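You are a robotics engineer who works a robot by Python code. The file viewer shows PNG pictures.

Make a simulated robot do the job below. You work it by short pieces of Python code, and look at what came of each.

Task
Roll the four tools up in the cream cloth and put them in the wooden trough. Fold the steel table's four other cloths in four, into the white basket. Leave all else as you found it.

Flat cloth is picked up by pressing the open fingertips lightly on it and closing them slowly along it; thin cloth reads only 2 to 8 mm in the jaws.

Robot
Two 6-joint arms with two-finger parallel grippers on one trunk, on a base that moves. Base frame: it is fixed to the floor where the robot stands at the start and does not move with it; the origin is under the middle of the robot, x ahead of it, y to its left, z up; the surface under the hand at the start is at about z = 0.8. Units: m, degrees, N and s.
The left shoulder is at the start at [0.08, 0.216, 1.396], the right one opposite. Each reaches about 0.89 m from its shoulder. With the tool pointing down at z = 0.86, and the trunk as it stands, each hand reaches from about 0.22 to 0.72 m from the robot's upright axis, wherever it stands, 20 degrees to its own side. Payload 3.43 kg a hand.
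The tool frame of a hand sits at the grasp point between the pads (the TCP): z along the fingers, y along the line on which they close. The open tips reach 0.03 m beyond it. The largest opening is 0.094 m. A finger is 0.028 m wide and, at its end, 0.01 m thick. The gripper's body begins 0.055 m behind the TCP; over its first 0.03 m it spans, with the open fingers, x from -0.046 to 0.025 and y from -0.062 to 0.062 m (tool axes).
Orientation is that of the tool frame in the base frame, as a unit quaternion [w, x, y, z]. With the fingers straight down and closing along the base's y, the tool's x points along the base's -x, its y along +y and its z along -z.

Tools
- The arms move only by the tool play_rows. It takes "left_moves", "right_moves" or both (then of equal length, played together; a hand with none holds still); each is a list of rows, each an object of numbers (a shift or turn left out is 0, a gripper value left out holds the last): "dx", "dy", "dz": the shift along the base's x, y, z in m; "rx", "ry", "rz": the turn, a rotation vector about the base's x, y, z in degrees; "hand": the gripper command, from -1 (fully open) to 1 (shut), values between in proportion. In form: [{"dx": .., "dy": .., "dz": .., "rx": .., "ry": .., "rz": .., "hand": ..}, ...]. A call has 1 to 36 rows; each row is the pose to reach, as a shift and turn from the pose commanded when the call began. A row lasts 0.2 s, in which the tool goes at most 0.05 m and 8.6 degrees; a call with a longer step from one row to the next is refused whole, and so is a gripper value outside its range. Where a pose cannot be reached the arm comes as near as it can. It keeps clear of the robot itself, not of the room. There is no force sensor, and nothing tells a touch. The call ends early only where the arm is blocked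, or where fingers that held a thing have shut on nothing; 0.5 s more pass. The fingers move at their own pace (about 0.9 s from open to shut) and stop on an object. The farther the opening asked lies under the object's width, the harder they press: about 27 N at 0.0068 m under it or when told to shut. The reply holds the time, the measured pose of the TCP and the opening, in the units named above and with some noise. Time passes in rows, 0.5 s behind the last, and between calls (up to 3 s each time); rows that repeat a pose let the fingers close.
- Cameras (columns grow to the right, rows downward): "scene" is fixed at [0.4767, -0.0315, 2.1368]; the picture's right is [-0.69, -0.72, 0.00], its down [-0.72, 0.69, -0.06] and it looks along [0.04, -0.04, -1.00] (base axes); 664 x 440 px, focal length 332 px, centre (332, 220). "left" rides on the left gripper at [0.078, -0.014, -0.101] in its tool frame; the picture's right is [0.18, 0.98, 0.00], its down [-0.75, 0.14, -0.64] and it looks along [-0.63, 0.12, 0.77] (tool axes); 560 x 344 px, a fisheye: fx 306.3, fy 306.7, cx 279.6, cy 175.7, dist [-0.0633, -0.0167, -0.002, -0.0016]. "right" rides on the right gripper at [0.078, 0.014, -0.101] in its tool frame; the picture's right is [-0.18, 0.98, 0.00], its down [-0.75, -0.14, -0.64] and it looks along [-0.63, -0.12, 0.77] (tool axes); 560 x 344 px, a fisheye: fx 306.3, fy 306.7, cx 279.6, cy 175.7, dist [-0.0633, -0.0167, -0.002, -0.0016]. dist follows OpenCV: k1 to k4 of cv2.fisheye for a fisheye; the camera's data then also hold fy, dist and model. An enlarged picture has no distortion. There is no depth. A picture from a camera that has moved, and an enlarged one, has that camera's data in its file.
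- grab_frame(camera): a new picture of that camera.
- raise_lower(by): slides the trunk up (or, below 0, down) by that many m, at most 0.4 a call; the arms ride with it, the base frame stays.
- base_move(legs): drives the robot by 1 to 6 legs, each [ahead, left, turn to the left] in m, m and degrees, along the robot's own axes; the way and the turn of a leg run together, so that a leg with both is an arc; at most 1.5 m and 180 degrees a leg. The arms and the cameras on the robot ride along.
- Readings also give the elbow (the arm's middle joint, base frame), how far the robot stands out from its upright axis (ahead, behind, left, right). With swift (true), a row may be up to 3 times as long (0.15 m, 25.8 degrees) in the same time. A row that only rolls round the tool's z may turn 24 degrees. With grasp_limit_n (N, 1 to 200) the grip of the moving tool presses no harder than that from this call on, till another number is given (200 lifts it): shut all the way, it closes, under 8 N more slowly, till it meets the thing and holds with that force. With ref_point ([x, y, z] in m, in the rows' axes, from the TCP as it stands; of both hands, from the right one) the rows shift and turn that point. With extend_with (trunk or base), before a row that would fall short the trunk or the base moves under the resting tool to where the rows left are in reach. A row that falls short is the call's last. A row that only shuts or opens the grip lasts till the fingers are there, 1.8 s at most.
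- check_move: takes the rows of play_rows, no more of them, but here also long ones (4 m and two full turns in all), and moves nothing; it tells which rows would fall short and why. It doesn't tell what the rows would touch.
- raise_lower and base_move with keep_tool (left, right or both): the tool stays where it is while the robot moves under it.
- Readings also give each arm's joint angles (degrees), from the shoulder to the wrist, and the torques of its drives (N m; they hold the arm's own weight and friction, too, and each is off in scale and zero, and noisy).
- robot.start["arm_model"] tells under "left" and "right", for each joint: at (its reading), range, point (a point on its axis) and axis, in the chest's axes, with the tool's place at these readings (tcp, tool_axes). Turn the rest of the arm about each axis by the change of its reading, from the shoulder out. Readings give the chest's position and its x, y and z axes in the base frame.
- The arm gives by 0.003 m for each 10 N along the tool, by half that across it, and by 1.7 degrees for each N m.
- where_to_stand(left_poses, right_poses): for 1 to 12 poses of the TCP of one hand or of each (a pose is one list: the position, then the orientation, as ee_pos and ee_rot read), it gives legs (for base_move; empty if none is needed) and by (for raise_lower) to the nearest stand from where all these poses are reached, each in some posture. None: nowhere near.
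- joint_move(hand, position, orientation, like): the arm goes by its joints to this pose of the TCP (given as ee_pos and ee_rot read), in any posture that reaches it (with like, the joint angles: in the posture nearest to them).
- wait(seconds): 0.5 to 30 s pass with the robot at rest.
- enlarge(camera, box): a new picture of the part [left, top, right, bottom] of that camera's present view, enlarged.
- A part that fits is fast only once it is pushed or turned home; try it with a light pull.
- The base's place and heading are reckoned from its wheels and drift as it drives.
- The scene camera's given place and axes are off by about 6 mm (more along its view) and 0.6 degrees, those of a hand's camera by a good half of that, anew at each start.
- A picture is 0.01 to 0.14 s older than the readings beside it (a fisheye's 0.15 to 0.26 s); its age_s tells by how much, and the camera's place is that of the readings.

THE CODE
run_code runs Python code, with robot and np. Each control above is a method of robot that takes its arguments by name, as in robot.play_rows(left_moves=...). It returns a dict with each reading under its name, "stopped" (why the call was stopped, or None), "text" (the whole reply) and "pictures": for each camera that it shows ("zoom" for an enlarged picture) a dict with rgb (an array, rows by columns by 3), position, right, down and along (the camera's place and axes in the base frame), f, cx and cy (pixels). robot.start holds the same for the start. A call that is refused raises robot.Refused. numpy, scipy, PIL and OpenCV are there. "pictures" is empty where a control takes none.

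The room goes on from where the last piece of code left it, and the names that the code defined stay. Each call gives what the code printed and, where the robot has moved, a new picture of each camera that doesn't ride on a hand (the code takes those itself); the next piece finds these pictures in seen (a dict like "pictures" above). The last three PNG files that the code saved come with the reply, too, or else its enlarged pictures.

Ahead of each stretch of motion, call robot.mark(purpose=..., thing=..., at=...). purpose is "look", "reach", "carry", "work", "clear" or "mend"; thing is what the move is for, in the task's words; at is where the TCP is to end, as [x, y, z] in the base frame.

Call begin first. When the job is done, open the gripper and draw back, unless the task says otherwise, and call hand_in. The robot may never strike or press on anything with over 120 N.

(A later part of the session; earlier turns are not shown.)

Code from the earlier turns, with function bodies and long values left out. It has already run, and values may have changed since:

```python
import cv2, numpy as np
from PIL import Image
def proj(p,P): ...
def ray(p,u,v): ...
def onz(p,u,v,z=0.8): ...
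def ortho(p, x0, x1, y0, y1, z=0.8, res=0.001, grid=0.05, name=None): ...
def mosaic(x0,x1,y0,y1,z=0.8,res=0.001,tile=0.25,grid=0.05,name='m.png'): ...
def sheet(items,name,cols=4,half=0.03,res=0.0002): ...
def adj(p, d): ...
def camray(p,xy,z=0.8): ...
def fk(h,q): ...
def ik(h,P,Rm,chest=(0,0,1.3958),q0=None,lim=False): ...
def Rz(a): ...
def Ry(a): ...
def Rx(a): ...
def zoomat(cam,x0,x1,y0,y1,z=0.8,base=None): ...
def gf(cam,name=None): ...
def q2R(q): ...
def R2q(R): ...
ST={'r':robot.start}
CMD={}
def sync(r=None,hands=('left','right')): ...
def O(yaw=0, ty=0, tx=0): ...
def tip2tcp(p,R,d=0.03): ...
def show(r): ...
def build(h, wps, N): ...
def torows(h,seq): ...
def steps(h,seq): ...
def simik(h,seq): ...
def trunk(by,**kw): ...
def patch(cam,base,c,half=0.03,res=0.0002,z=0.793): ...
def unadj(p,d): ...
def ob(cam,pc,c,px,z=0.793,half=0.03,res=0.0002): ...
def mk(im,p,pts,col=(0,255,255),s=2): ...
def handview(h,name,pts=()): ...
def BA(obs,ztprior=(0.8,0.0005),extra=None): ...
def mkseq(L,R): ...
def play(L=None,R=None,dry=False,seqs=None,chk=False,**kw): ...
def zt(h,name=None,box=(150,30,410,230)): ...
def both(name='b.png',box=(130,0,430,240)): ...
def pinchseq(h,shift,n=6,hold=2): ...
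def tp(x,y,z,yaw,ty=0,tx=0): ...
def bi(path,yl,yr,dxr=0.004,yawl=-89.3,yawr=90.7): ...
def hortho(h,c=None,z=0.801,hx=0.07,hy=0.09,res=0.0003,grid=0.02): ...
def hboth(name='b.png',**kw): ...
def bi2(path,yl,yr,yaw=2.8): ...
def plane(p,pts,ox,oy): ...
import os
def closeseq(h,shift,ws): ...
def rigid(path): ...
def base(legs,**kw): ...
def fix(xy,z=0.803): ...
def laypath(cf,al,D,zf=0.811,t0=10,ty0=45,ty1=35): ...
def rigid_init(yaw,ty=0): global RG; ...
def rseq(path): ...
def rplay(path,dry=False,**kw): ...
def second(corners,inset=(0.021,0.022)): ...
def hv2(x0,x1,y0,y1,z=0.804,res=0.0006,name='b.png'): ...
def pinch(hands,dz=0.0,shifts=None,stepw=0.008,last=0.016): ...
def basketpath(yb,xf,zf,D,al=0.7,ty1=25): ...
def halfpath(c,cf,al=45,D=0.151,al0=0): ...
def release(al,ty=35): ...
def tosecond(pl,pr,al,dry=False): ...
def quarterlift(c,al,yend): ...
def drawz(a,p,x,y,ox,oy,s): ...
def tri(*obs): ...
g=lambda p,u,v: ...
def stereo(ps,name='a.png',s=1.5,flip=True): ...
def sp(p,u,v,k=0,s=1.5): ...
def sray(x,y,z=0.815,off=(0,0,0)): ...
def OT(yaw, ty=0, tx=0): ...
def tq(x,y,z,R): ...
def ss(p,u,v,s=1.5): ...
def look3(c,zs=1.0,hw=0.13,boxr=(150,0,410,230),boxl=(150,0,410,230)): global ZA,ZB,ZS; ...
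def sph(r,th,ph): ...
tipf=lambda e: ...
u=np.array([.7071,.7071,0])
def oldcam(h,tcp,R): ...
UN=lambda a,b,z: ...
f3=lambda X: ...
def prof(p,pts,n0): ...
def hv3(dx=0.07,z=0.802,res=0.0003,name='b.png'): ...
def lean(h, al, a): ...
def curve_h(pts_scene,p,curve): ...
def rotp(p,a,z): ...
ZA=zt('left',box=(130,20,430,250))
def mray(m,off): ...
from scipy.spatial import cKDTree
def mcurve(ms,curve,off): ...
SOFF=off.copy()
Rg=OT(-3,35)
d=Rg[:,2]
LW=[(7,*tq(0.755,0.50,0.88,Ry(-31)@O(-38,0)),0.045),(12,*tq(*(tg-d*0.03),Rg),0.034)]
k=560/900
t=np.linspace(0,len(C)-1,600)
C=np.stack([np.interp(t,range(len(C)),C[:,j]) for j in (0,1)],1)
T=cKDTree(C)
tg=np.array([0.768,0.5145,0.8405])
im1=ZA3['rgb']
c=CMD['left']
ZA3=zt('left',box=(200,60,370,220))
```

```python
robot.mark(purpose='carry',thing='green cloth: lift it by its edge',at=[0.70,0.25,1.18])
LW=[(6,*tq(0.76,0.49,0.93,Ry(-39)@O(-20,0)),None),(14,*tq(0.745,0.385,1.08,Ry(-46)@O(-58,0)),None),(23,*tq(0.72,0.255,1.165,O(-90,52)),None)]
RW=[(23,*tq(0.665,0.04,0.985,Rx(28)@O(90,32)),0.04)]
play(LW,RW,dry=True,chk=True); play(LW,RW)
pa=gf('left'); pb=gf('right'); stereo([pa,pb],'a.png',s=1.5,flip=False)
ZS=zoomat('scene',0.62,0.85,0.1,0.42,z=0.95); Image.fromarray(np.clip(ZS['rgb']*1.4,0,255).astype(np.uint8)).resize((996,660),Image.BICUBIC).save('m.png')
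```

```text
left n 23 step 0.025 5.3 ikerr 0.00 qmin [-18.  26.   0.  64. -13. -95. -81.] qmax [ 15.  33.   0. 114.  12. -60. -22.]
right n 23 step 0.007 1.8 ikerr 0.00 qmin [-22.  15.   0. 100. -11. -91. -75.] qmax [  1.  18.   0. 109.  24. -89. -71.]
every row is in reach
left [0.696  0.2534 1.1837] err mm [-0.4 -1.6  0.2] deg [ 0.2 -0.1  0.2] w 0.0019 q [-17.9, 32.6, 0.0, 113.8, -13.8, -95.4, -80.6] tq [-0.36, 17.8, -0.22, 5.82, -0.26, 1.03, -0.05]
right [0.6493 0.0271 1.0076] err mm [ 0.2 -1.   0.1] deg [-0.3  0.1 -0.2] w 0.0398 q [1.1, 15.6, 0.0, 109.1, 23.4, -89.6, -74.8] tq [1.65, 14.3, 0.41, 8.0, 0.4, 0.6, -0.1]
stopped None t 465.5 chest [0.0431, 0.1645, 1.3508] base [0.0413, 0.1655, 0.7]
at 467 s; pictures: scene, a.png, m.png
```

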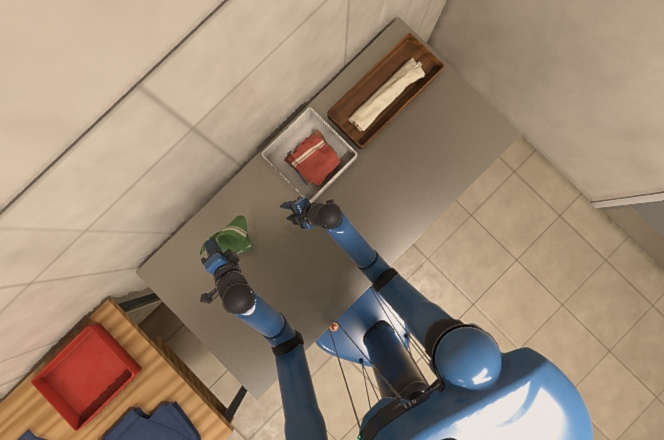

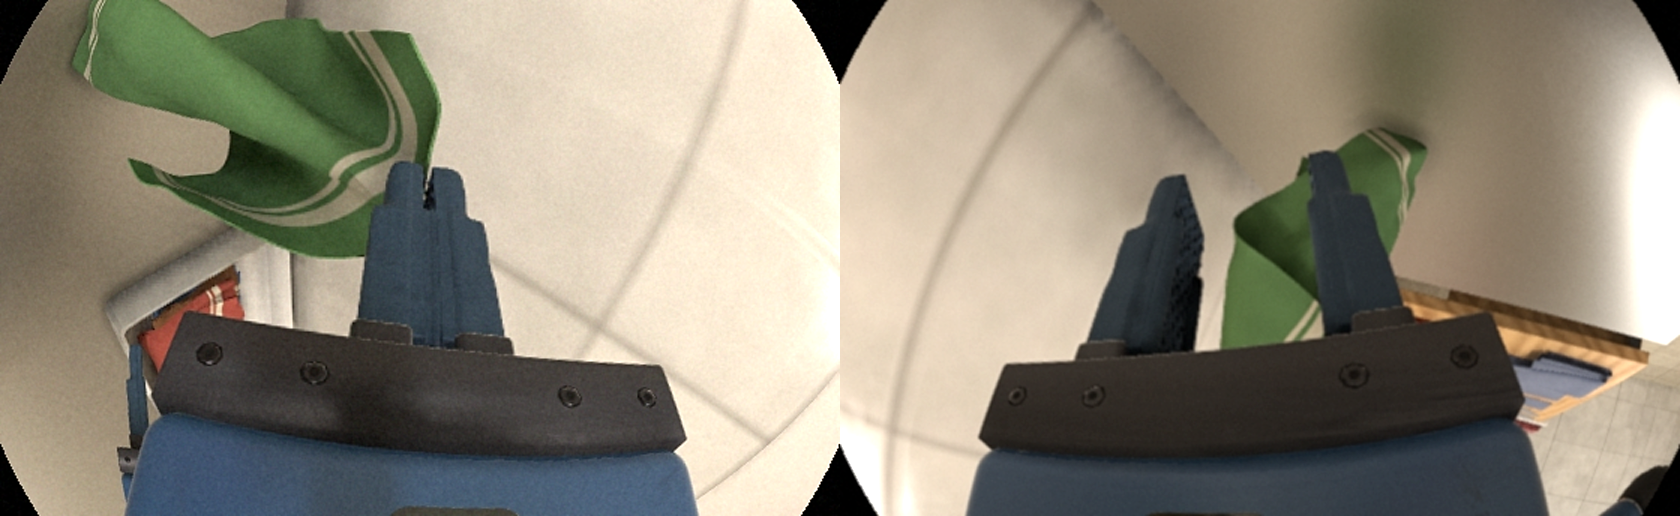

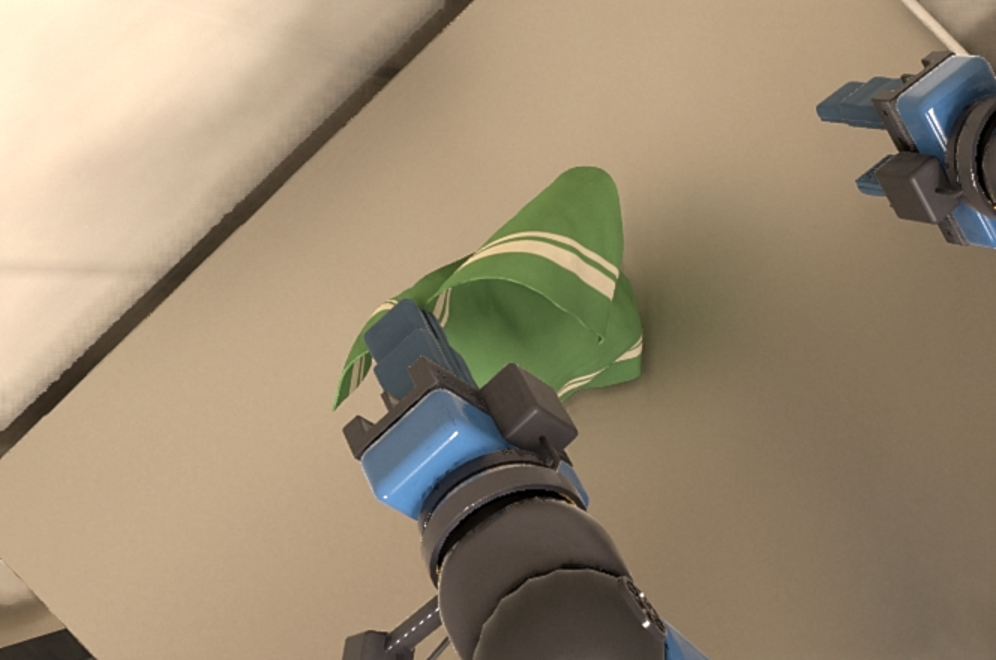

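```python
ZA=zt('left',box=(60,50,260,200)); Image.fromarray(np.clip(ZA['rgb']*1.4,0,255).astype(np.uint8)).resize((1120,1120),Image.BICUBIC).save('a.png')
ZS=zoomat('scene',0.66,0.78,0.14,0.27,z=1.0); Image.fromarray(np.clip(ZS['rgb']*1.4,0,255).astype(np.uint8)).resize((996,660),Image.BICUBIC).save('m.png')
ZB=zt('right',box=(230,70,410,250)); Image.fromarray(np.clip(ZB['rgb']*1.4,0,255).astype(np.uint8)).save('b.png')
```

```text
at 469 s; pictures: a.png, m.png, b.png
```

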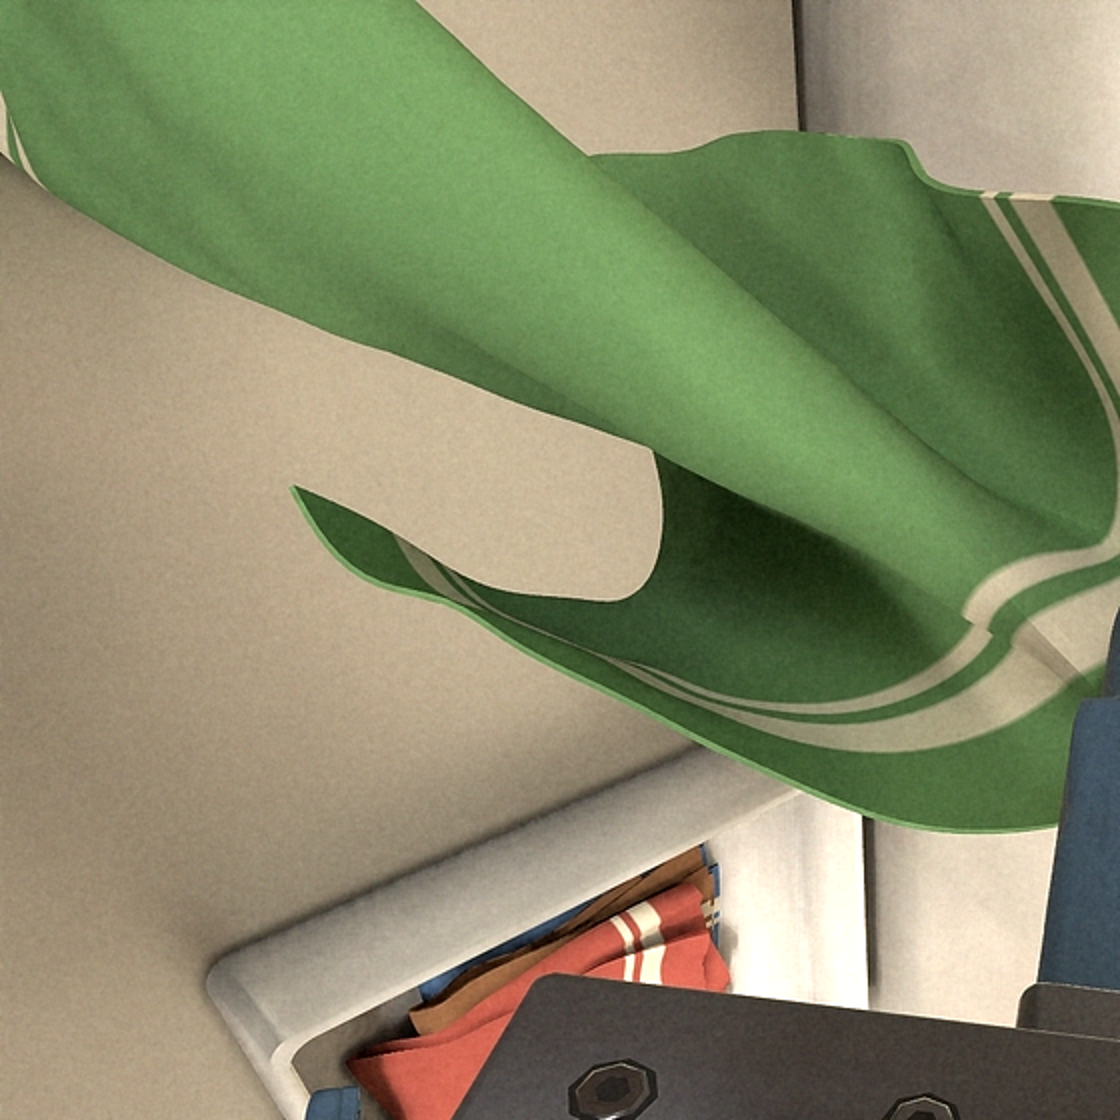

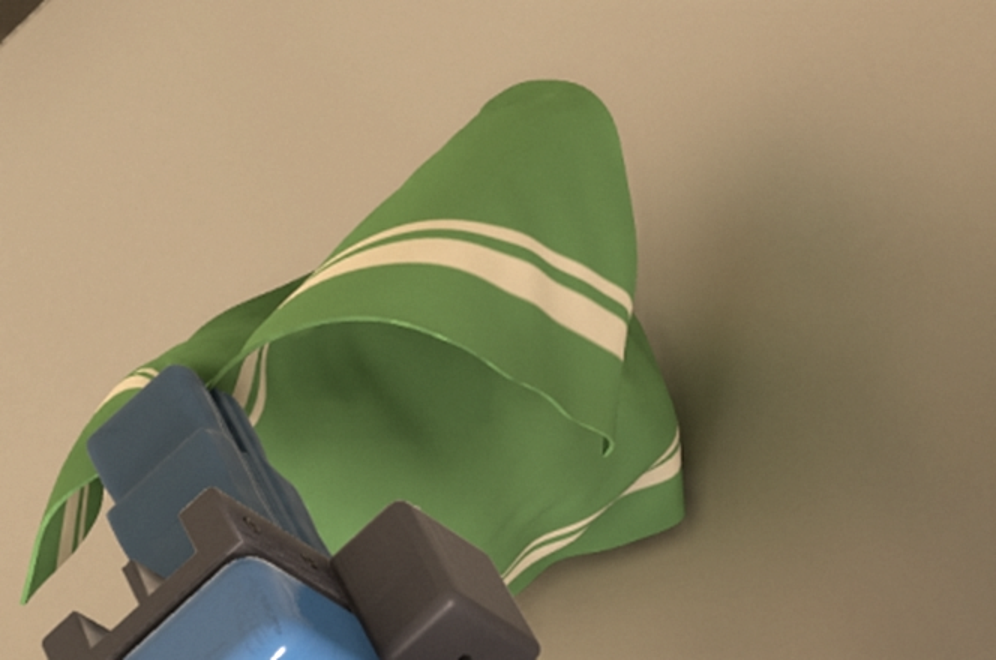

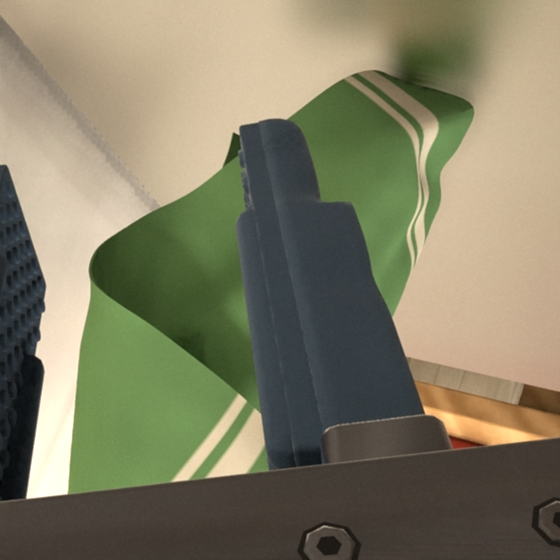

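```python
print('G1',tri((ZA,291/2,487/2),ss(ZS,606,455)))
print('wide stripe outer at side edge',tri((ZA,396/2,537/2),ss(ZS,623,362)))
print('thin stripe inner at side edge',tri((ZA,458/2,573/2),ss(ZS,633,303),(ZB,239,394)))
print('thin (hand cams only)',tri((ZA,458/2,573/2),(ZB,239,394)))
C=np.array([(606,455),(606,437),(560,405),(500,368),(440,335),(370,319),(300,325),(255,345),(212,385)],float)/1.5
t=np.linspace(0,len(C)-1,600); C=np.stack([np.interp(t,range(len(C)),C[:,j]) for j in (0,1)],1); T=cKDTree(C)
Zs2=dict(ZS); Zs2['position']=ZS['position']+SOFF
for a_,b_ in [(330,545),(370,583),(445,603),(560,672),(700,742),(850,812),(960,832),(1050,826)]:
    dd=ray(ZA,a_/2,b_/2); c0=ZA['position']; ts=np.arange(0.1,0.45,0.0005); X=c0+dd*ts[:,None]; dist=T.query(proj(Zs2,X))[0]; j=dist.argmin(); print(np.round(X[j],4),round(dist[j],1))
```

```text
G1 (array([0.6714, 0.2199, 0.987 ]), [0.0029, 0.0029])
wide stripe outer at side edge (array([0.6888, 0.2012, 0.9787]), [0.0035, 0.0035])
thin stripe inner at side edge (array([0.6985, 0.1894, 0.9811]), [0.0039, 0.0044, 0.0011])
thin (hand cams only) (array([0.7008, 0.1923, 0.9819]), [0.0007, 0.0007])
[0.6737 0.214  1.    ] 0.2
[0.6741 0.2119 1.0131] 0.2
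[0.6811 0.2114 1.0254] 0.1
[0.6868 0.2085 1.0528] 0.2
[0.6948 0.2063 1.0825] 0.4
[0.7021 0.2066 1.1142] 0.5
[0.7089 0.2112 1.1337] 0.5
[0.7136 0.2198 1.1488] 0.3
at 469 s; pictures: none, as the robot has not moved
```

```python
Rg=OT(-22,62); d=Rg[:,2]; tg=np.array([0.690,0.2075,0.992])
robot.mark(purpose='reach',thing='second corner of the green cloth',at=list(map(float,tg-d*0.03)))
RW=[(8,*tq(0.625,0.115,0.998,Rx(6)@O(40,50)),0.038),(16,*tq(*(tg-d*0.06),Rg),0.036)]
play(None,RW+[(20,*tq(*tg,Rg),None)],dry=True,chk=True)
chk=robot.check_move(right_moves=torows('right',mkseq(None,RW+[(20,*tq(*tg,Rg),None)])['right']))['text']
if 'every row' in chk:
    play(None,RW)
    ZA=zt('left',box=(50,50,200,200)); ZB=zt('right',box=(190,60,370,240))
    Image.fromarray(np.clip(np.hstack([ZA['rgb'],ZB['rgb']])*1.4,0,255).astype(np.uint8)).save('a.png')
```

```text
right n 22 step 0.020 8.2 ikerr 0.00 qmin [-47.   5.   0.  83. -56. -89. -74.] qmax [  1.  25.   0. 121.  23. -77.  61.]
right hand would fall short: row 13, 14, 15, 16, 17, 18, 19, 20, 21, 22 (row 13: the arm would meet the other arm; short by 0.01 m and 4.0 degrees; the last pose is in reach with the trunk moved by 0.05 m; with extend_with the robot looks for a place from which the rows are in reach)
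at 469 s; pictures: scene
```

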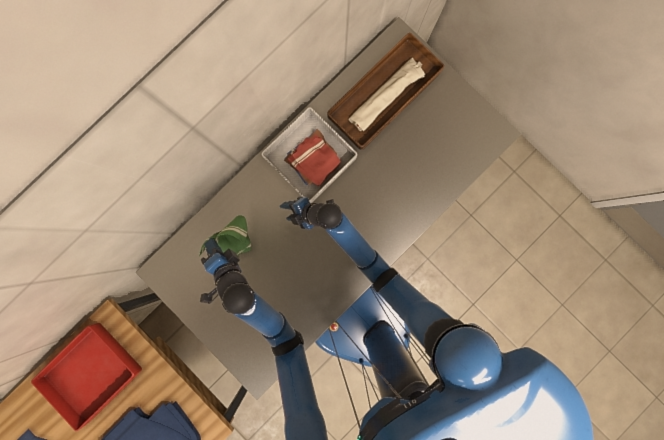

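```python
print(ST['r']['left_elbow'],ST['r']['right_elbow'])
for yaw in (-10,0,10,20):
  for tl in (55,65,75):
    Rg=OT(yaw,tl); d=Rg[:,2]
    RW=[(7,*tq(0.63,0.11,0.998,Rx(12)@O(50,48)),0.04),(14,*tq(*(tg-d*0.045),Rg),0.04),(18,*tq(*tg,Rg),None)]
    print(yaw,tl,robot.check_move(right_moves=torows('right',mkseq(None,RW)['right']))['text'][:150])
```

```text
[0.337, 0.314, 1.066] [0.258, -0.051, 1.012]
-10 55 right hand would fall short: row 13, 14, 15, 16, 17, 18, 19, 20, 21 (row 13: the arm would meet the other arm; short by 0.004 m and 2.0 degrees; anoth
-10 65 right hand would fall short: row 14, 15, 16, 17, 18, 19, 20, 21, 22 (row 14: the arm would meet the other arm; short by 0.009 m and 4.0 degrees; anoth
-10 75 right hand would fall short: row 16, 17, 18, 19, 20, 21 (row 16: the arm would meet the other arm; short by 0.011 m and 6.0 degrees; another posture o
0 55 every row is in reach
0 65 every row is in reach
0 75 every row is in reach
10 55 every row is in reach
10 65 every row is in reach
10 75 every row is in reach
20 55 every row is in reach
20 65 every row is in reach
20 75 every row is in reach
at 469 s; pictures: scene
```

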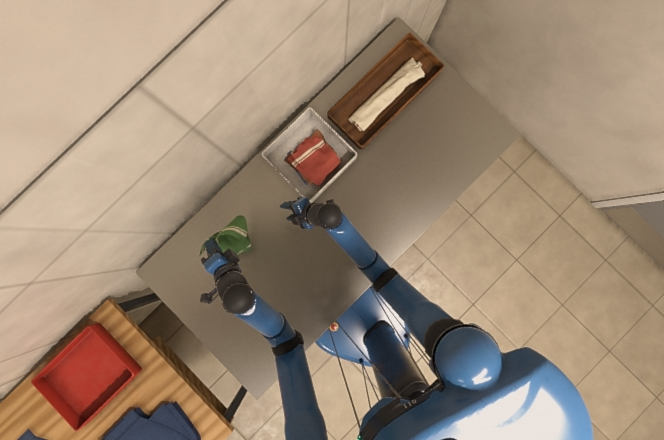

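```python
Rg=OT(5,65); d=Rg[:,2]; tg=np.array([0.689,0.209,0.993])
robot.mark(purpose='reach',thing='second corner of the green cloth',at=list(map(float,tg-d*0.03)))
RW=[(7,*tq(0.635,0.125,1.0,Rx(12)@O(48,50)),0.042),(14,*tq(*(tg-d*0.04),Rg),0.045)]
play(None,RW)
ZA=zt('left',box=(50,50,200,200)); ZB=zt('right',box=(190,60,370,240))
Image.fromarray(np.clip(np.hstack([ZA['rgb'],ZB['rgb']])*1.4,0,255).astype(np.uint8)).save('a.png')
```

```text
left [0.696  0.2538 1.1835] err mm [-0.4 -1.2  0. ] deg [ 0.1 -0.1  0.3] w 0.0019 q [-17.9, 32.6, 0.0, 113.8, -13.8, -95.4, -80.5] tq [-0.66, 17.99, 0.12, 5.72, -0.19, 0.99, -0.05]
right [0.6257 0.2027 1.0227] err mm [-0.1 -0.8  0.1] deg [-0.1  0.3 -0.2] w 0.0457 q [-36.3, 9.3, 0.0, 107.7, -33.6, -60.6, 33.0] tq [1.98, 11.91, 0.84, 9.59, -0.5, 0.77, -0.03]
stopped None t 472.7 chest [0.0431, 0.1646, 1.3508] base [0.0413, 0.1654, 0.7]
at 473 s; pictures: scene, a.png
```

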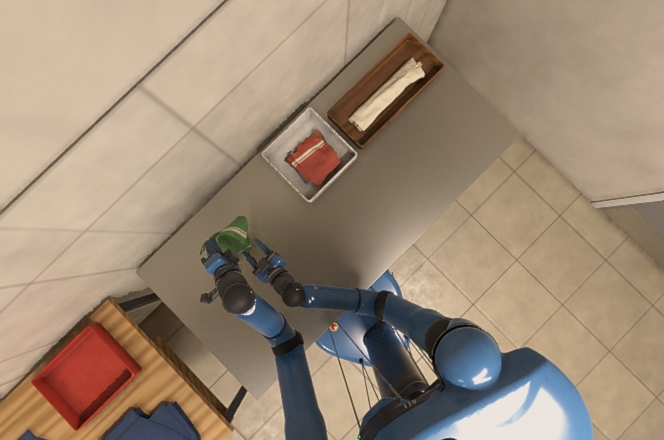

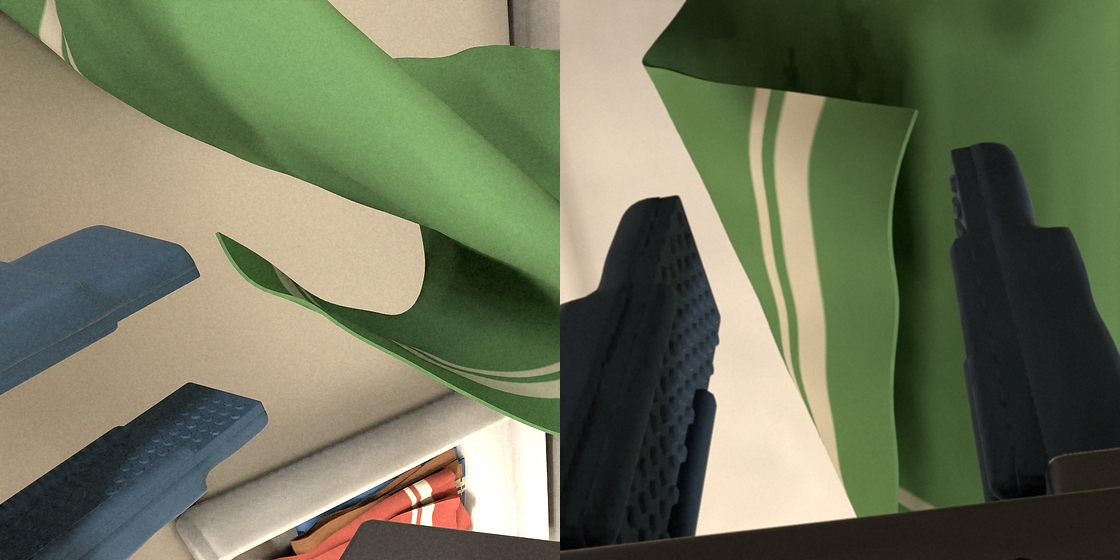

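```python
G1,e=tri((ZA,217,232),(ZB,918-560,110)); print(G1,e)
S1,e=tri((ZA,274,265),(ZB,826-560,98)); print(S1,e)
C=np.array([(918,110),(905,160),(893,200),(892,240),(897,300),(895,380),(898,500)],float)-[560,0]
t=np.linspace(0,len(C)-1,600); C=np.stack([np.interp(t,range(len(C)),C[:,j]) for j in (0,1)],1); T=cKDTree(C)
for a_,b_ in [(235,265),(258,287),(295,301),(370,345)]:
    dd=ray(ZA,a_,b_); c0=ZA['position']; ts=np.arange(0.1,0.45,0.0005); X=c0+dd*ts[:,None]; dist=T.query(proj(ZB,X))[0]; j=dist.argmin(); print(np.round(X[j],4),round(dist[j],1),np.round(Rg.T@(X[j]-tg),4))
print(np.round(Rg.T@(G1-tg),4),np.round(Rg.T@(S1-tg),4))
```

```text
[0.6725 0.226  0.9914] [0.001, 0.001]
[0.688  0.2082 0.9855] [0.0009, 0.0009]
[0.6711 0.2205 1.0024] 0.5 [-0.0014  0.013  -0.0192]
[0.6723 0.2169 1.0127] 0.4 [-0.0112  0.0093 -0.0228]
[0.6776 0.2158 1.0246] 0.7 [-0.0241  0.0078 -0.0231]
[0.6846 0.2121 1.0546] 0.5 [-0.054   0.0035 -0.0298]
[ 0.0077  0.0184 -0.0129] [ 0.0073 -0.0007  0.0022]
at 473 s; pictures: none, as the robot has not moved
```

```python
tg2=tg+Rg[:,1]*0.006+d*0.001
play(None,[(5,*tq(*tg2,Rg),0.04)])
c=CMD['right']; play(seqs={'right':[(c['p'],c['R'],0.0)]})
ZA=zt('left',box=(50,50,200,200)); ZB=zt('right',box=(190,60,370,240))
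Image.fromarray(np.clip(np.hstack([ZA['rgb'],ZB['rgb']])*1.4,0,255).astype(np.uint8)).save('a.png')
l0=np.array([0.72,0.255,1.165]); print(tg2,np.linalg.norm(tg2-l0))
l1=np.array([0.728,0.258,1.165]); l2=np.array([0.737,0.25,1.165]); l3=np.array([0.74,0.235,1.165])
r1=l1+sph(0.178,32,250); r2=l2+sph(0.176,60,264); r3=l3+sph(0.182,90,270)
LW=[(6,*tq(*l1,O(-90,53)),None),(12,*tq(*l2,O(-90,54)),None),(18,*tq(*l3,O(-90,55)),None)]
RW=[(6,*tq(*r1,Rz(6)@O(28,63)),None),(12,*tq(*r2,Rz(3)@O(60,59)),None),(18,*tq(*r3,O(90,55)),None)]
play(LW,RW,dry=True,chk=True); s=mkseq(LW,RW)
print(np.round([np.linalg.norm(tipf(a)-tipf(b)) for a,b in zip(s['left'],s['right'])],3))
```

```text
left [0.6961 0.2539 1.1835] err mm [-0.3 -1.1  0. ] deg [ 0.1 -0.1  0.3] w 0.0019 q [-17.9, 32.6, 0.0, 113.8, -13.8, -95.4, -80.5] tq [-0.24, 17.97, -0.16, 5.85, -0.16, 0.94, -0.06]
right [0.6623 0.2114 1.0056] err mm [ 0.  -1.3  0.3] deg [ 0.2 -0.  -0.2] w 0.0398 q [-34.3, 13.5, 0.0, 98.5, -33.6, -55.3, 34.7] tq [1.6, 14.21, 0.77, 8.01, -0.47, 0.85, -0.06]
stopped None t 474.2 chest [0.0431, 0.1647, 1.3508] base [0.0413, 0.1655, 0.7]
left [0.6961 0.2538 1.1835] err mm [-0.3 -1.2  0. ] deg [ 0.1 -0.1  0.3] w 0.0019 q [-17.9, 32.6, 0.0, 113.8, -13.8, -95.4, -80.5] tq [-0.68, 18.22, -0.25, 5.72, -0.2, 0.94, -0.09]
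right [0.662  0.2121 1.0047] err mm [-0.3 -0.6 -0.6] deg [ 0.2 -0.1 -0.1] w 0.0019 q [-34.4, 13.5, 0.0, 98.4, -33.7, -55.2, 34.8] tq [0.65, 13.51, 1.12, 8.99, -0.52, 0.82, -0.1]
stopped None t 475.2 chest [0.0431, 0.1647, 1.3508] base [0.0413, 0.1655, 0.7]
[0.6894 0.2151 0.9926] 0.1796180915521196
left n 18 step 0.003 0.2 ikerr 0.00 qmin [-20.  33.   0. 109. -15. -95. -81.] qmax [-17.  33.   0. 114. -13. -89. -79.]
right n 18 step 0.022 6.3 ikerr 0.00 qmin [-34.  12.   0.  99. -33. -91. -82.] qmax [-13.  32.   0. 113. -11. -55.  32.]
every row is in reach
[0.179 0.179 0.178 0.178 0.178 0.178 0.178 0.177 0.176 0.176 0.176 0.176 0.175 0.175 0.176 0.178 0.181 0.182]
at 476 s; pictures: scene, a.png
```

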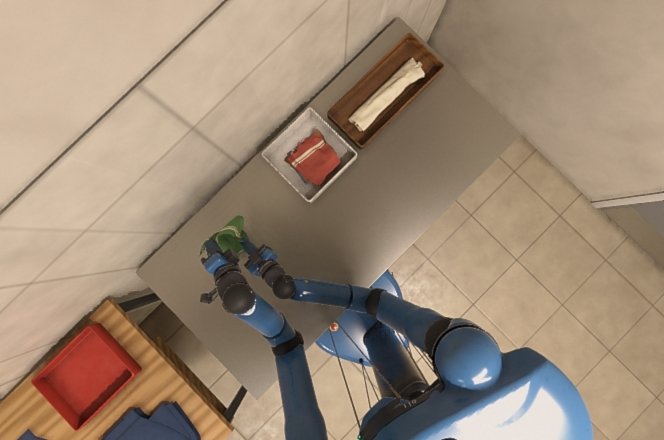

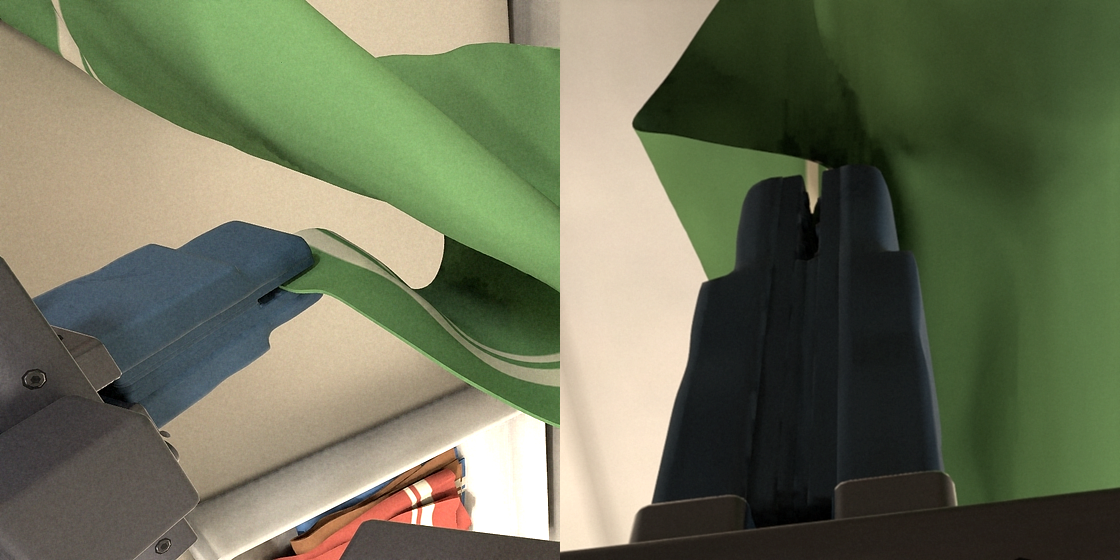

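```python
robot.mark(purpose='work',thing='green cloth: spread it by its edge',at=list(map(float,RW[-1][1])))
play(LW,RW)
pa=gf('left'); pb=gf('right'); stereo([pa,pb],'a.png',s=1.5,flip=False)
ZS=zoomat('scene',0.66,0.82,0.0,0.34,z=1.05); Image.fromarray(np.clip(ZS['rgb']*1.4,0,255).astype(np.uint8)).resize((996,660),Image.BICUBIC).save('m.png')
```

```text
left [0.7158 0.2336 1.1819] err mm [ 0.4 -1.4 -0.3] deg [0.1 0.2 0.3] w 0.0019 q [-19.8, 33.6, 0.0, 109.3, -15.8, -89.7, -78.5] tq [-0.34, 18.71, 0.02, 6.18, -0.23, 0.93, -0.09]
right [0.7151 0.0517 1.1826] err mm [-0.3 -1.3  0.4] deg [ 0.1 -0.  -0.1] w 0.0019 q [-12.9, 31.5, 0.0, 113.5, -11.1, -90.7, -82.2] tq [0.6, 17.06, 1.38, 7.01, -0.22, 1.0, 0.0]
stopped None t 480.4 chest [0.0432, 0.1646, 1.3508] base [0.0413, 0.1654, 0.7]
at 482 s; pictures: scene, a.png, m.png
```

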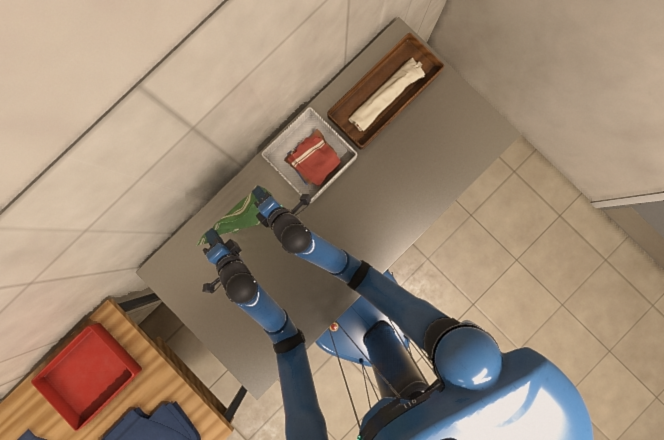

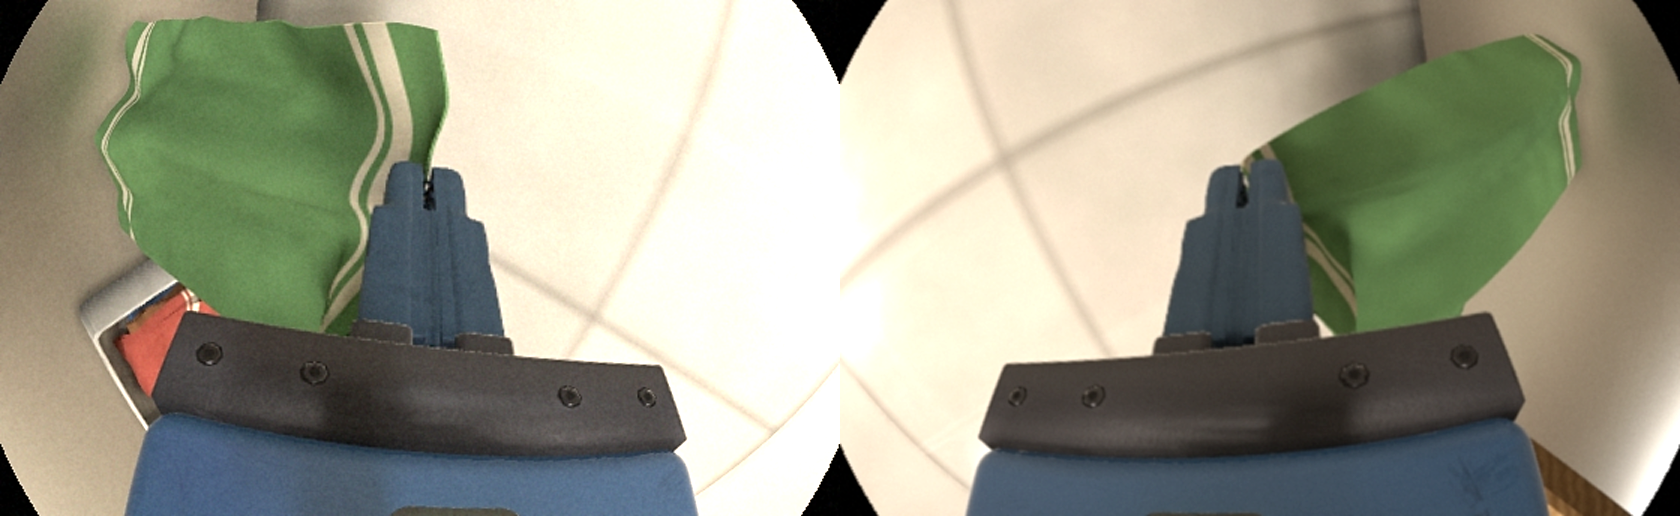

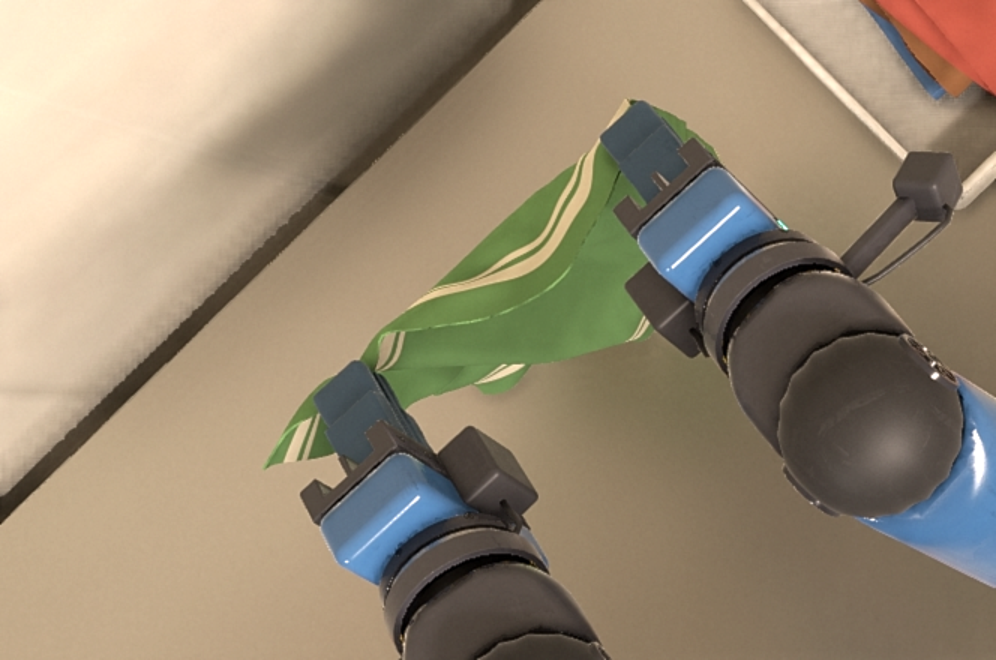

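```python
ZA=zt('left',box=(40,0,200,180)); ZB=zt('right',box=(380,0,530,160))
Image.fromarray(np.clip(np.hstack([ZA['rgb'],ZB['rgb']])*1.3,0,255).astype(np.uint8)).save('a.png')
```

```text
at 483 s; pictures: a.png
```

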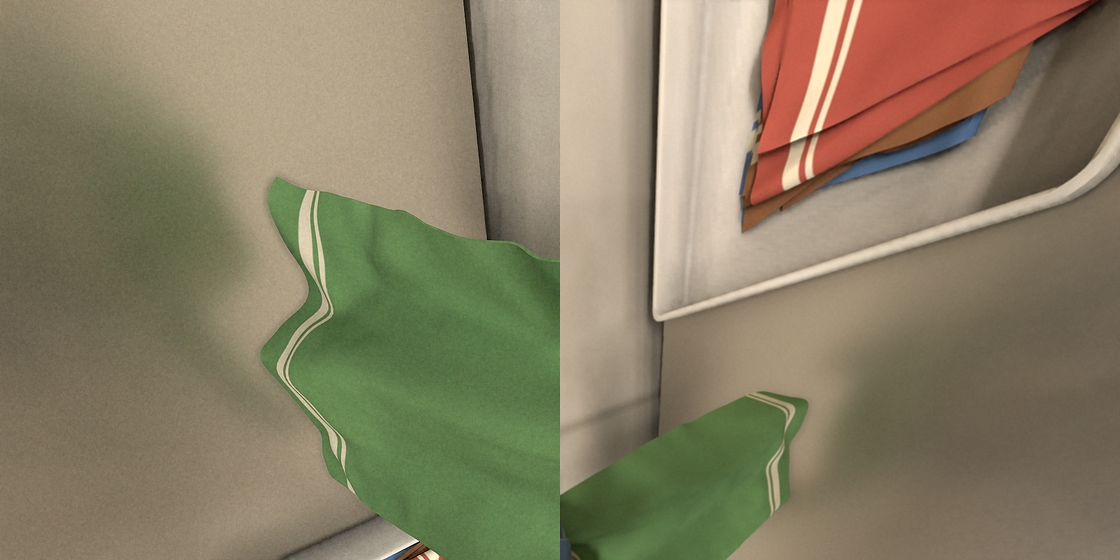

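```python
print(tri((ZA,261,357),ss(ZS,494,393)))
for z in (0.83,0.845):
    print(z,[np.round(onz(ZA,a_,b_,z)[:2],3) for a_,b_ in [(277,176),(268,200),(308,295),(261,357),(322,435),(332,478)]])
    print(z,[np.round(onz(ZB,a_-560,b_,z)[:2],3) for a_,b_ in [(762,391),(808,403),(789,450),(790,498)]])
print(tri((ZA,0,0),(ZA,1,1)) if False else '', onz(gf('left'),437/1.5,30/1.5,1.165), tri((gf('left'),437/1.5,30/1.5),ss(ZS,263,468)))
```

```text
(array([0.7034, 0.2169, 0.9858]), [0.0196, 0.0196])
0.83 [array([0.766, 0.26 ]), array([0.758, 0.247]), array([0.763, 0.192]), array([0.724, 0.155]), array([0.742, 0.087]), array([0.738, 0.045])]
0.83 [array([0.784, 0.053]), array([0.738, 0.064]), array([0.739, 0.111]), array([0.721, 0.165])]
0.845 [array([0.761, 0.262]), array([0.753, 0.25 ]), array([0.758, 0.196]), array([0.72 , 0.161]), array([0.738, 0.095]), array([0.734, 0.055])]
0.845 [array([0.778, 0.05 ]), array([0.734, 0.061]), array([0.735, 0.106]), array([0.717, 0.158])]
 [0.7287 0.2953 1.165 ] (array([0.7376, 0.2909, 1.1578]), [0.003, 0.003])
at 483 s; pictures: none, as the robot has not moved
```

```python
robot.mark(purpose='work',thing='green cloth: lay it flat on the table',at=[0.365,0.05,0.836])
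c=rigid_init(0,55); Y=c[1]; print(c)
path=[(4,[0.728,Y,1.135],0,52,None,0.003),(8,[0.685,Y,1.097],0,49,None,0.005),(14,[0.60,Y,1.022],0,45,None),(21,[0.50,Y,0.925],0,41,None),(27,[0.418,Y,0.85],0,37,None),(31,[0.382,Y,0.811],0,34,None)]
rel=[(32,[0.382,Y,0.813],0,34,0.014),(33,[0.382,Y,0.815],0,34,0.014),(36,[0.362,Y,0.835],0,32,0.016)]
rplay(path+rel,dry=True,chk=True)
chk=robot.check_move(**{h+'_moves':torows(h,s[:36]) for h,s in rseq(path+rel)[0].items()})['text']
if 'every row' in chk:
    rplay(path)
    mosaic(0.33,0.78,-0.03,0.36,z=0.803,res=0.0007,name='m.png')
    pa=gf('left'); pb=gf('right'); stereo([pa,pb],'a.png',s=1.5,flip=False)
```

```text
[0.74  0.144 1.165]
left n 36 step 0.020 1.0 ikerr 0.00 qmin [-51. -27.   0. 110. -26. -93. -79.] qmax [-20.  33.   0. 128. -15. -73. -39.]
right n 36 step 0.020 1.0 ikerr 0.00 qmin [-41. -33.   0. 113. -22. -93. -82.] qmax [-13.  31.   0. 132. -11. -67. -46.]
every row is in reach
left [0.3648 0.2361 0.8359] err mm [-0.4 -1.4  0. ] deg [ 0.1 -0.4  0.1] w 0.0019 q [-49.2, -25.9, 0.0, 121.9, -26.4, -73.5, -38.9] tq [-0.23, 1.23, -0.12, 7.4, -0.36, 0.34, -0.08]
right [0.3648 0.0501 0.8358] err mm [-0.4 -0.4 -0.1] deg [-0.1 -0.1  0.1] w 0.0019 q [-38.2, -31.7, 0.0, 125.2, -22.4, -67.4, -47.4] tq [1.02, -0.96, 0.83, 8.52, -0.35, 0.37, -0.12]
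stopped None t 489.1 chest [0.0428, 0.1647, 1.3508] base [0.0413, 0.1655, 0.7]
at 489 s; pictures: scene, m.png, a.png
```

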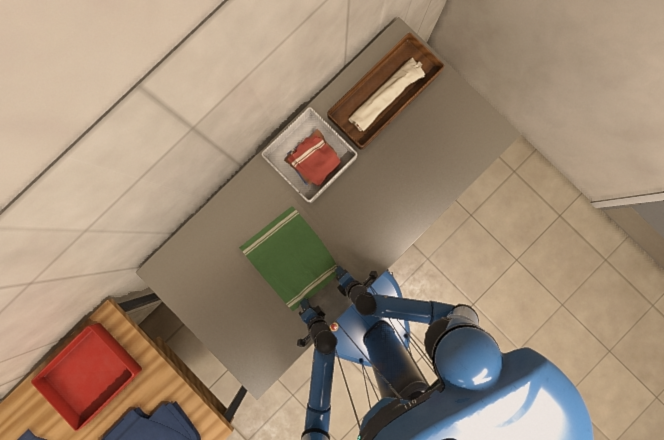

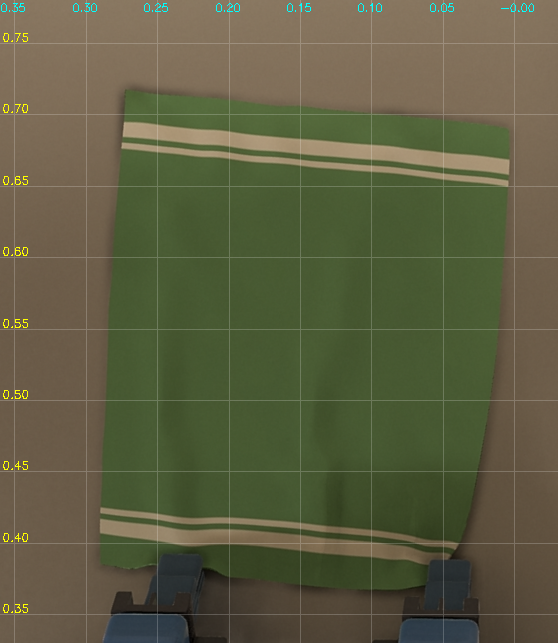

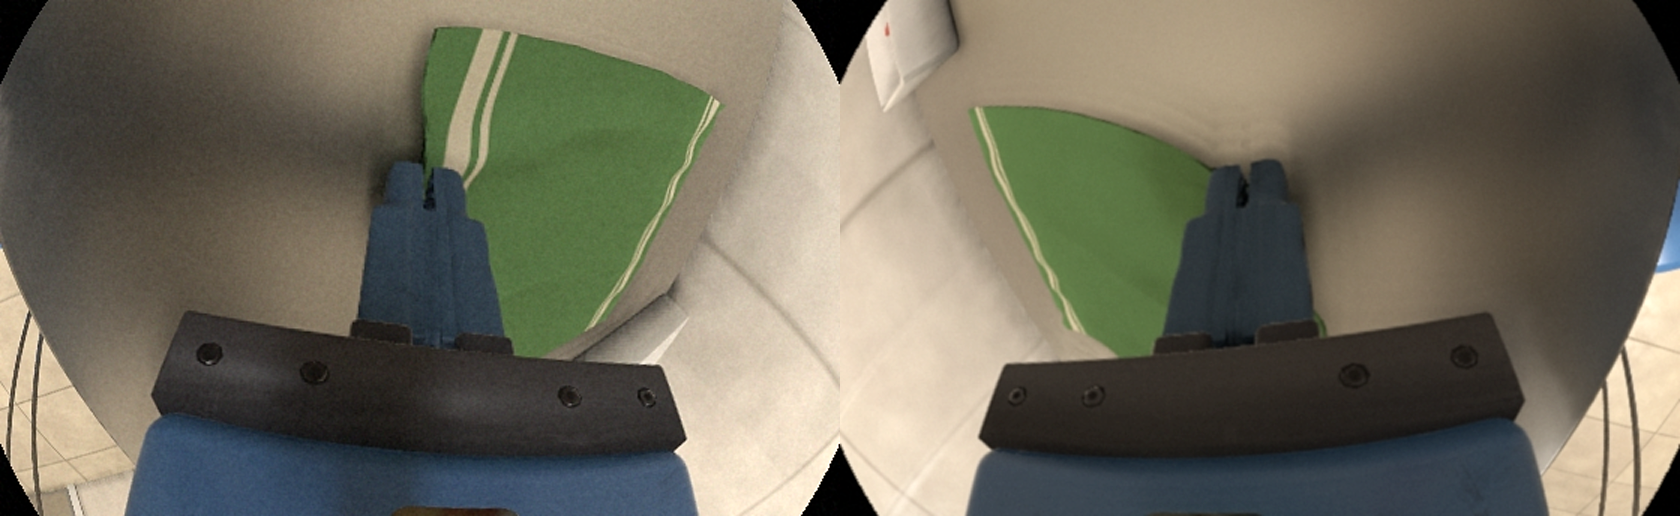

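```python
robot.mark(purpose='reach',thing='midline of the green cloth',at=[0.518,0.047,0.875])
yl,yr=Y+0.0935,Y-0.0935
LW=[(1,*tq(0.382,yl,0.811,O(-90,34)),None),(2,*tq(0.382,yl,0.813,O(-90,34)),0.014),(3,*tq(0.382,yl,0.815,O(-90,34)),0.014),(6,*tq(0.362,yl,0.835,O(-90,32)),0.016),(9,*tq(0.375,yl+0.003,0.862,O(-90,28)),0.025),(19,*tq(0.54,0.269,0.85,Rz(-5)@O(-90,3)),0.045)]
RW=[(1,*tq(0.381,yr-0.006,0.811,O(90,34)),None),(2,*tq(0.381,yr-0.008,0.813,O(90,34)),0.014),(3,*tq(0.381,yr-0.008,0.815,O(90,34)),0.014),(6,*tq(0.361,yr-0.008,0.835,O(90,32)),0.016),(9,*tq(0.372,yr-0.008,0.862,O(90,28)),0.025),(19,*tq(0.518,0.047,0.85,Rz(-5)@O(90,3)),0.045)]
play(LW,RW,dry=True,chk=True); play(LW,RW)
p=gf('right'); ortho(p,0.32,0.74,-0.03,0.12,z=0.802,res=0.0005,grid=0.05,name='a.png')
p=gf('left'); ortho(p,0.32,0.74,0.19,0.34,z=0.802,res=0.0005,grid=0.05,name='b.png')
Image.fromarray(np.clip(np.hstack([np.array(Image.open('b.png')),np.array(Image.open('a.png'))])*1.3,0,255).astype(np.uint8)).save('a.png'); os.remove('b.png')
mosaic(0.32,0.74,-0.03,0.34,z=0.802,res=0.0005,name='m.png');
```

```text
left n 19 step 0.025 3.5 ikerr 0.00 qmin [ -51.  -27.    0.   99.  -26. -108.  -80.] qmax [-16.  12.   0. 132.  -1. -73. -39.]
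right n 19 step 0.022 3.5 ikerr 0.00 qmin [ -39.  -35.    0.  105.  -22. -110.  -71.] qmax [-14.   8.   0. 136.  -1. -67. -48.]
every row is in reach
left [0.5379 0.2683 0.8802] err mm [-0.5 -0.8  0.2] deg [-0.  -0.2 -0.1] w 0.0454 q [-16.1, 12.0, 0.0, 99.3, -0.7, -108.0, -79.8] tq [-1.32, 13.16, -0.49, 7.29, -0.1, 0.05, 0.0]
right [0.5162 0.0462 0.8803] err mm [-0.2 -0.9  0.3] deg [-0.1 -0.2  0.1] w 0.0447 q [-13.8, 7.6, 0.0, 105.1, -1.2, -109.7, -71.1] tq [1.27, 10.98, 0.88, 8.11, 0.0, 0.08, -0.12]
stopped None t 493.5 chest [0.0429, 0.1647, 1.3508] base [0.0413, 0.1655, 0.7]
at 494 s; pictures: scene, a.png, m.png
```

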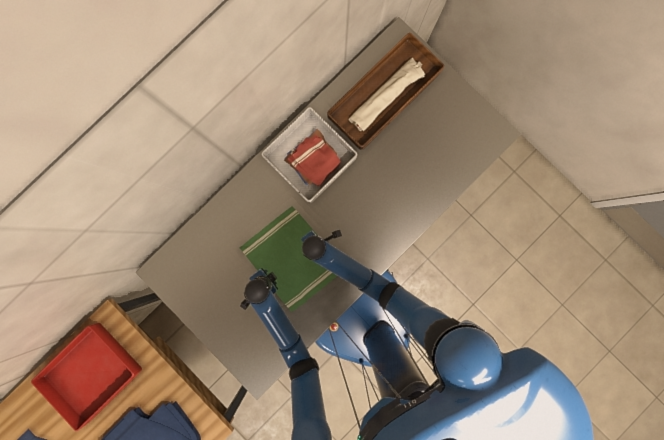

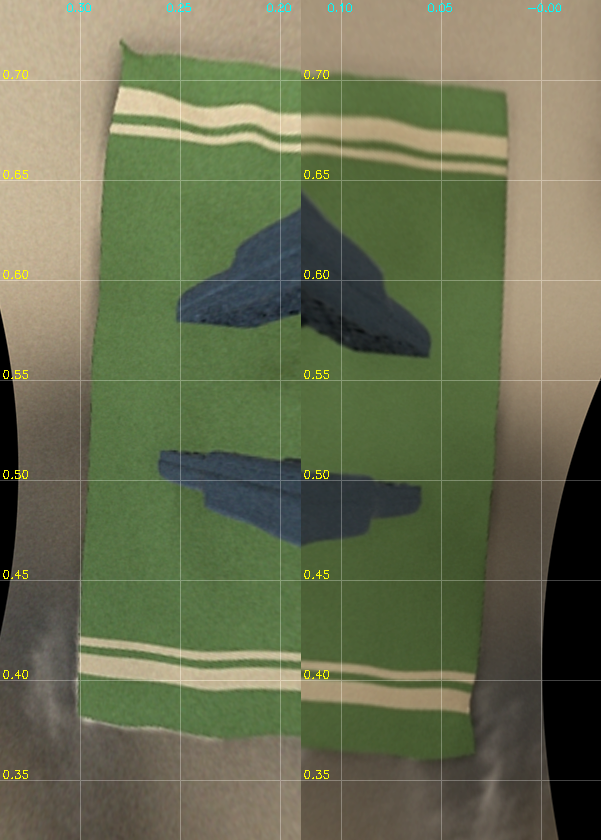

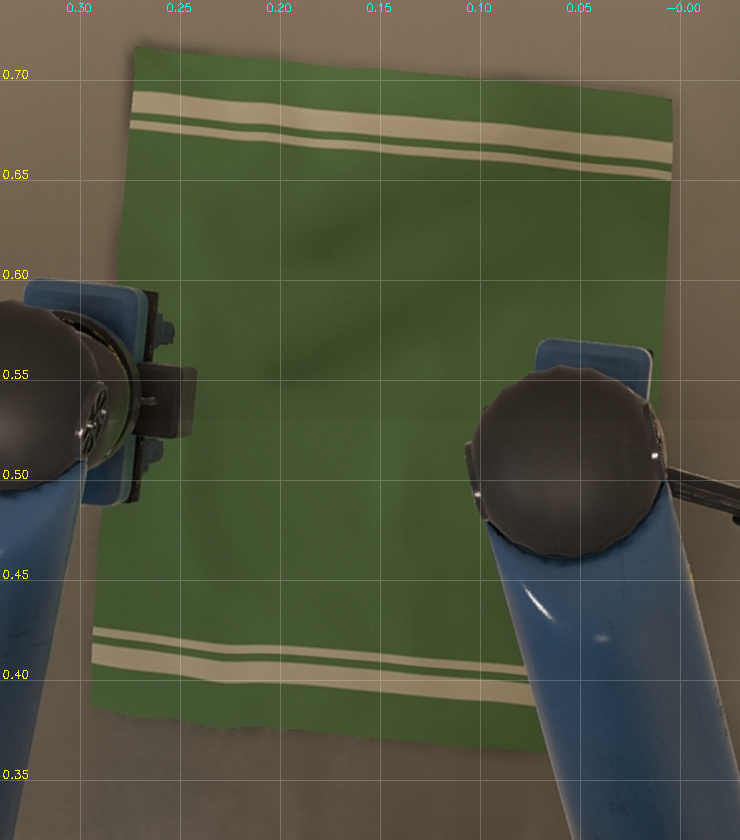

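```python
play([(5,[0.5475,0.271,0.8298],O(-94.5),0.045)],[(5,[0.5295,0.045,0.8298],O(85.5),0.045)])
pinch(('left','right'))
ZA=zt('left',box=(170,30,390,230)); ZB=zt('right',box=(170,30,390,230))
Image.fromarray(np.clip(np.hstack([ZA['rgb'],ZB['rgb']])*1.4,0,255).astype(np.uint8)).save('a.png')
mosaic(0.32,0.74,-0.03,0.34,z=0.802,res=0.0007,name='m.png');
c=rigid_init(-4.5); print(c)
cf=np.array([0.425,0.225,0]); 
p1=[(4,[c[0]+0.001,c[1],0.835],-4.5,8,None),(9,[c[0]+0.006,c[1]+0.002,0.91],-4.5,27,None),(14,[c[0]+0.012,c[1]+0.02,0.972],0,40,None,0.002),(24,cf+u*0.175+[0,0,0.975],45,44,None,0.002)]
p2=[(3,cf+u*0.165+[0,0,0.95],45,44,None),(6,cf+u*0.125+[0,0,0.922],45,43,None),(10,cf+u*0.075+[0,0,0.88],45,41,None),(14,cf+u*0.028+[0,0,0.838],45,38,None),(17,cf+[0,0,0.811],45,36,None)]
rplay(p1,dry=True,chk=True)
```

```text
left [0.5475 0.2699 0.8316] err mm [ 0.  -1.1  1.8] deg [ 0.1 -0.3 -0.1] w 0.0445 q [-15.4, 13.8, 0.0, 87.9, -0.2, -101.6, -80.0] tq [-0.64, 12.74, -0.35, 6.06, -0.05, -0.04, -0.03]
right [0.5286 0.044  0.8319] err mm [-0.9 -1.   2.1] deg [-0.  -0.3 -0.1] w 0.0447 q [-12.5, 9.4, 0.0, 93.9, -0.1, -103.1, -72.3] tq [1.13, 10.75, 0.88, 6.62, -0.07, 0.03, -0.06]
stopped None t 495.6 chest [0.0423, 0.1647, 1.3509] base [0.0413, 0.1655, 0.7]
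left [0.5467 0.2697 0.8316] err mm [-0.8 -1.3  1.8] deg [ 0.1 -0.2 -0.1] w 0.0024 q [-15.4, 13.8, 0.0, 88.0, -0.1, -101.6, -80.0] tq [-0.52, 12.57, -0.33, 6.01, 0.05, 0.14, -0.01]
right [0.5296 0.0442 0.8319] err mm [ 0.1 -0.8  2.1] deg [0.  0.2 0.2] w 0.0024 q [-12.4, 9.8, 0.0, 93.4, 0.0, -103.3, -72.7] tq [0.6, 11.1, 0.56, 6.56, 0.08, -0.08, -0.08]
stopped None t 499.3 chest [0.0422, 0.1647, 1.3509] base [0.0413, 0.1655, 0.7]
[0.5385 0.158  0.7998]
left n 24 step 0.021 6.4 ikerr 0.00 qmin [ -18.  -12.    0.   89.  -38. -101.  -80.] qmax [-15.  13.   0. 138.  -0. -88. -44.]
right n 24 step 0.030 6.4 ikerr 0.00 qmin [ -27.   -2.    0.   94.  -14. -103. -105.] qmax [-13.  18.   0. 130.  12. -78. -70.]
every row is in reach
at 499 s; pictures: scene, a.png, m.png
```

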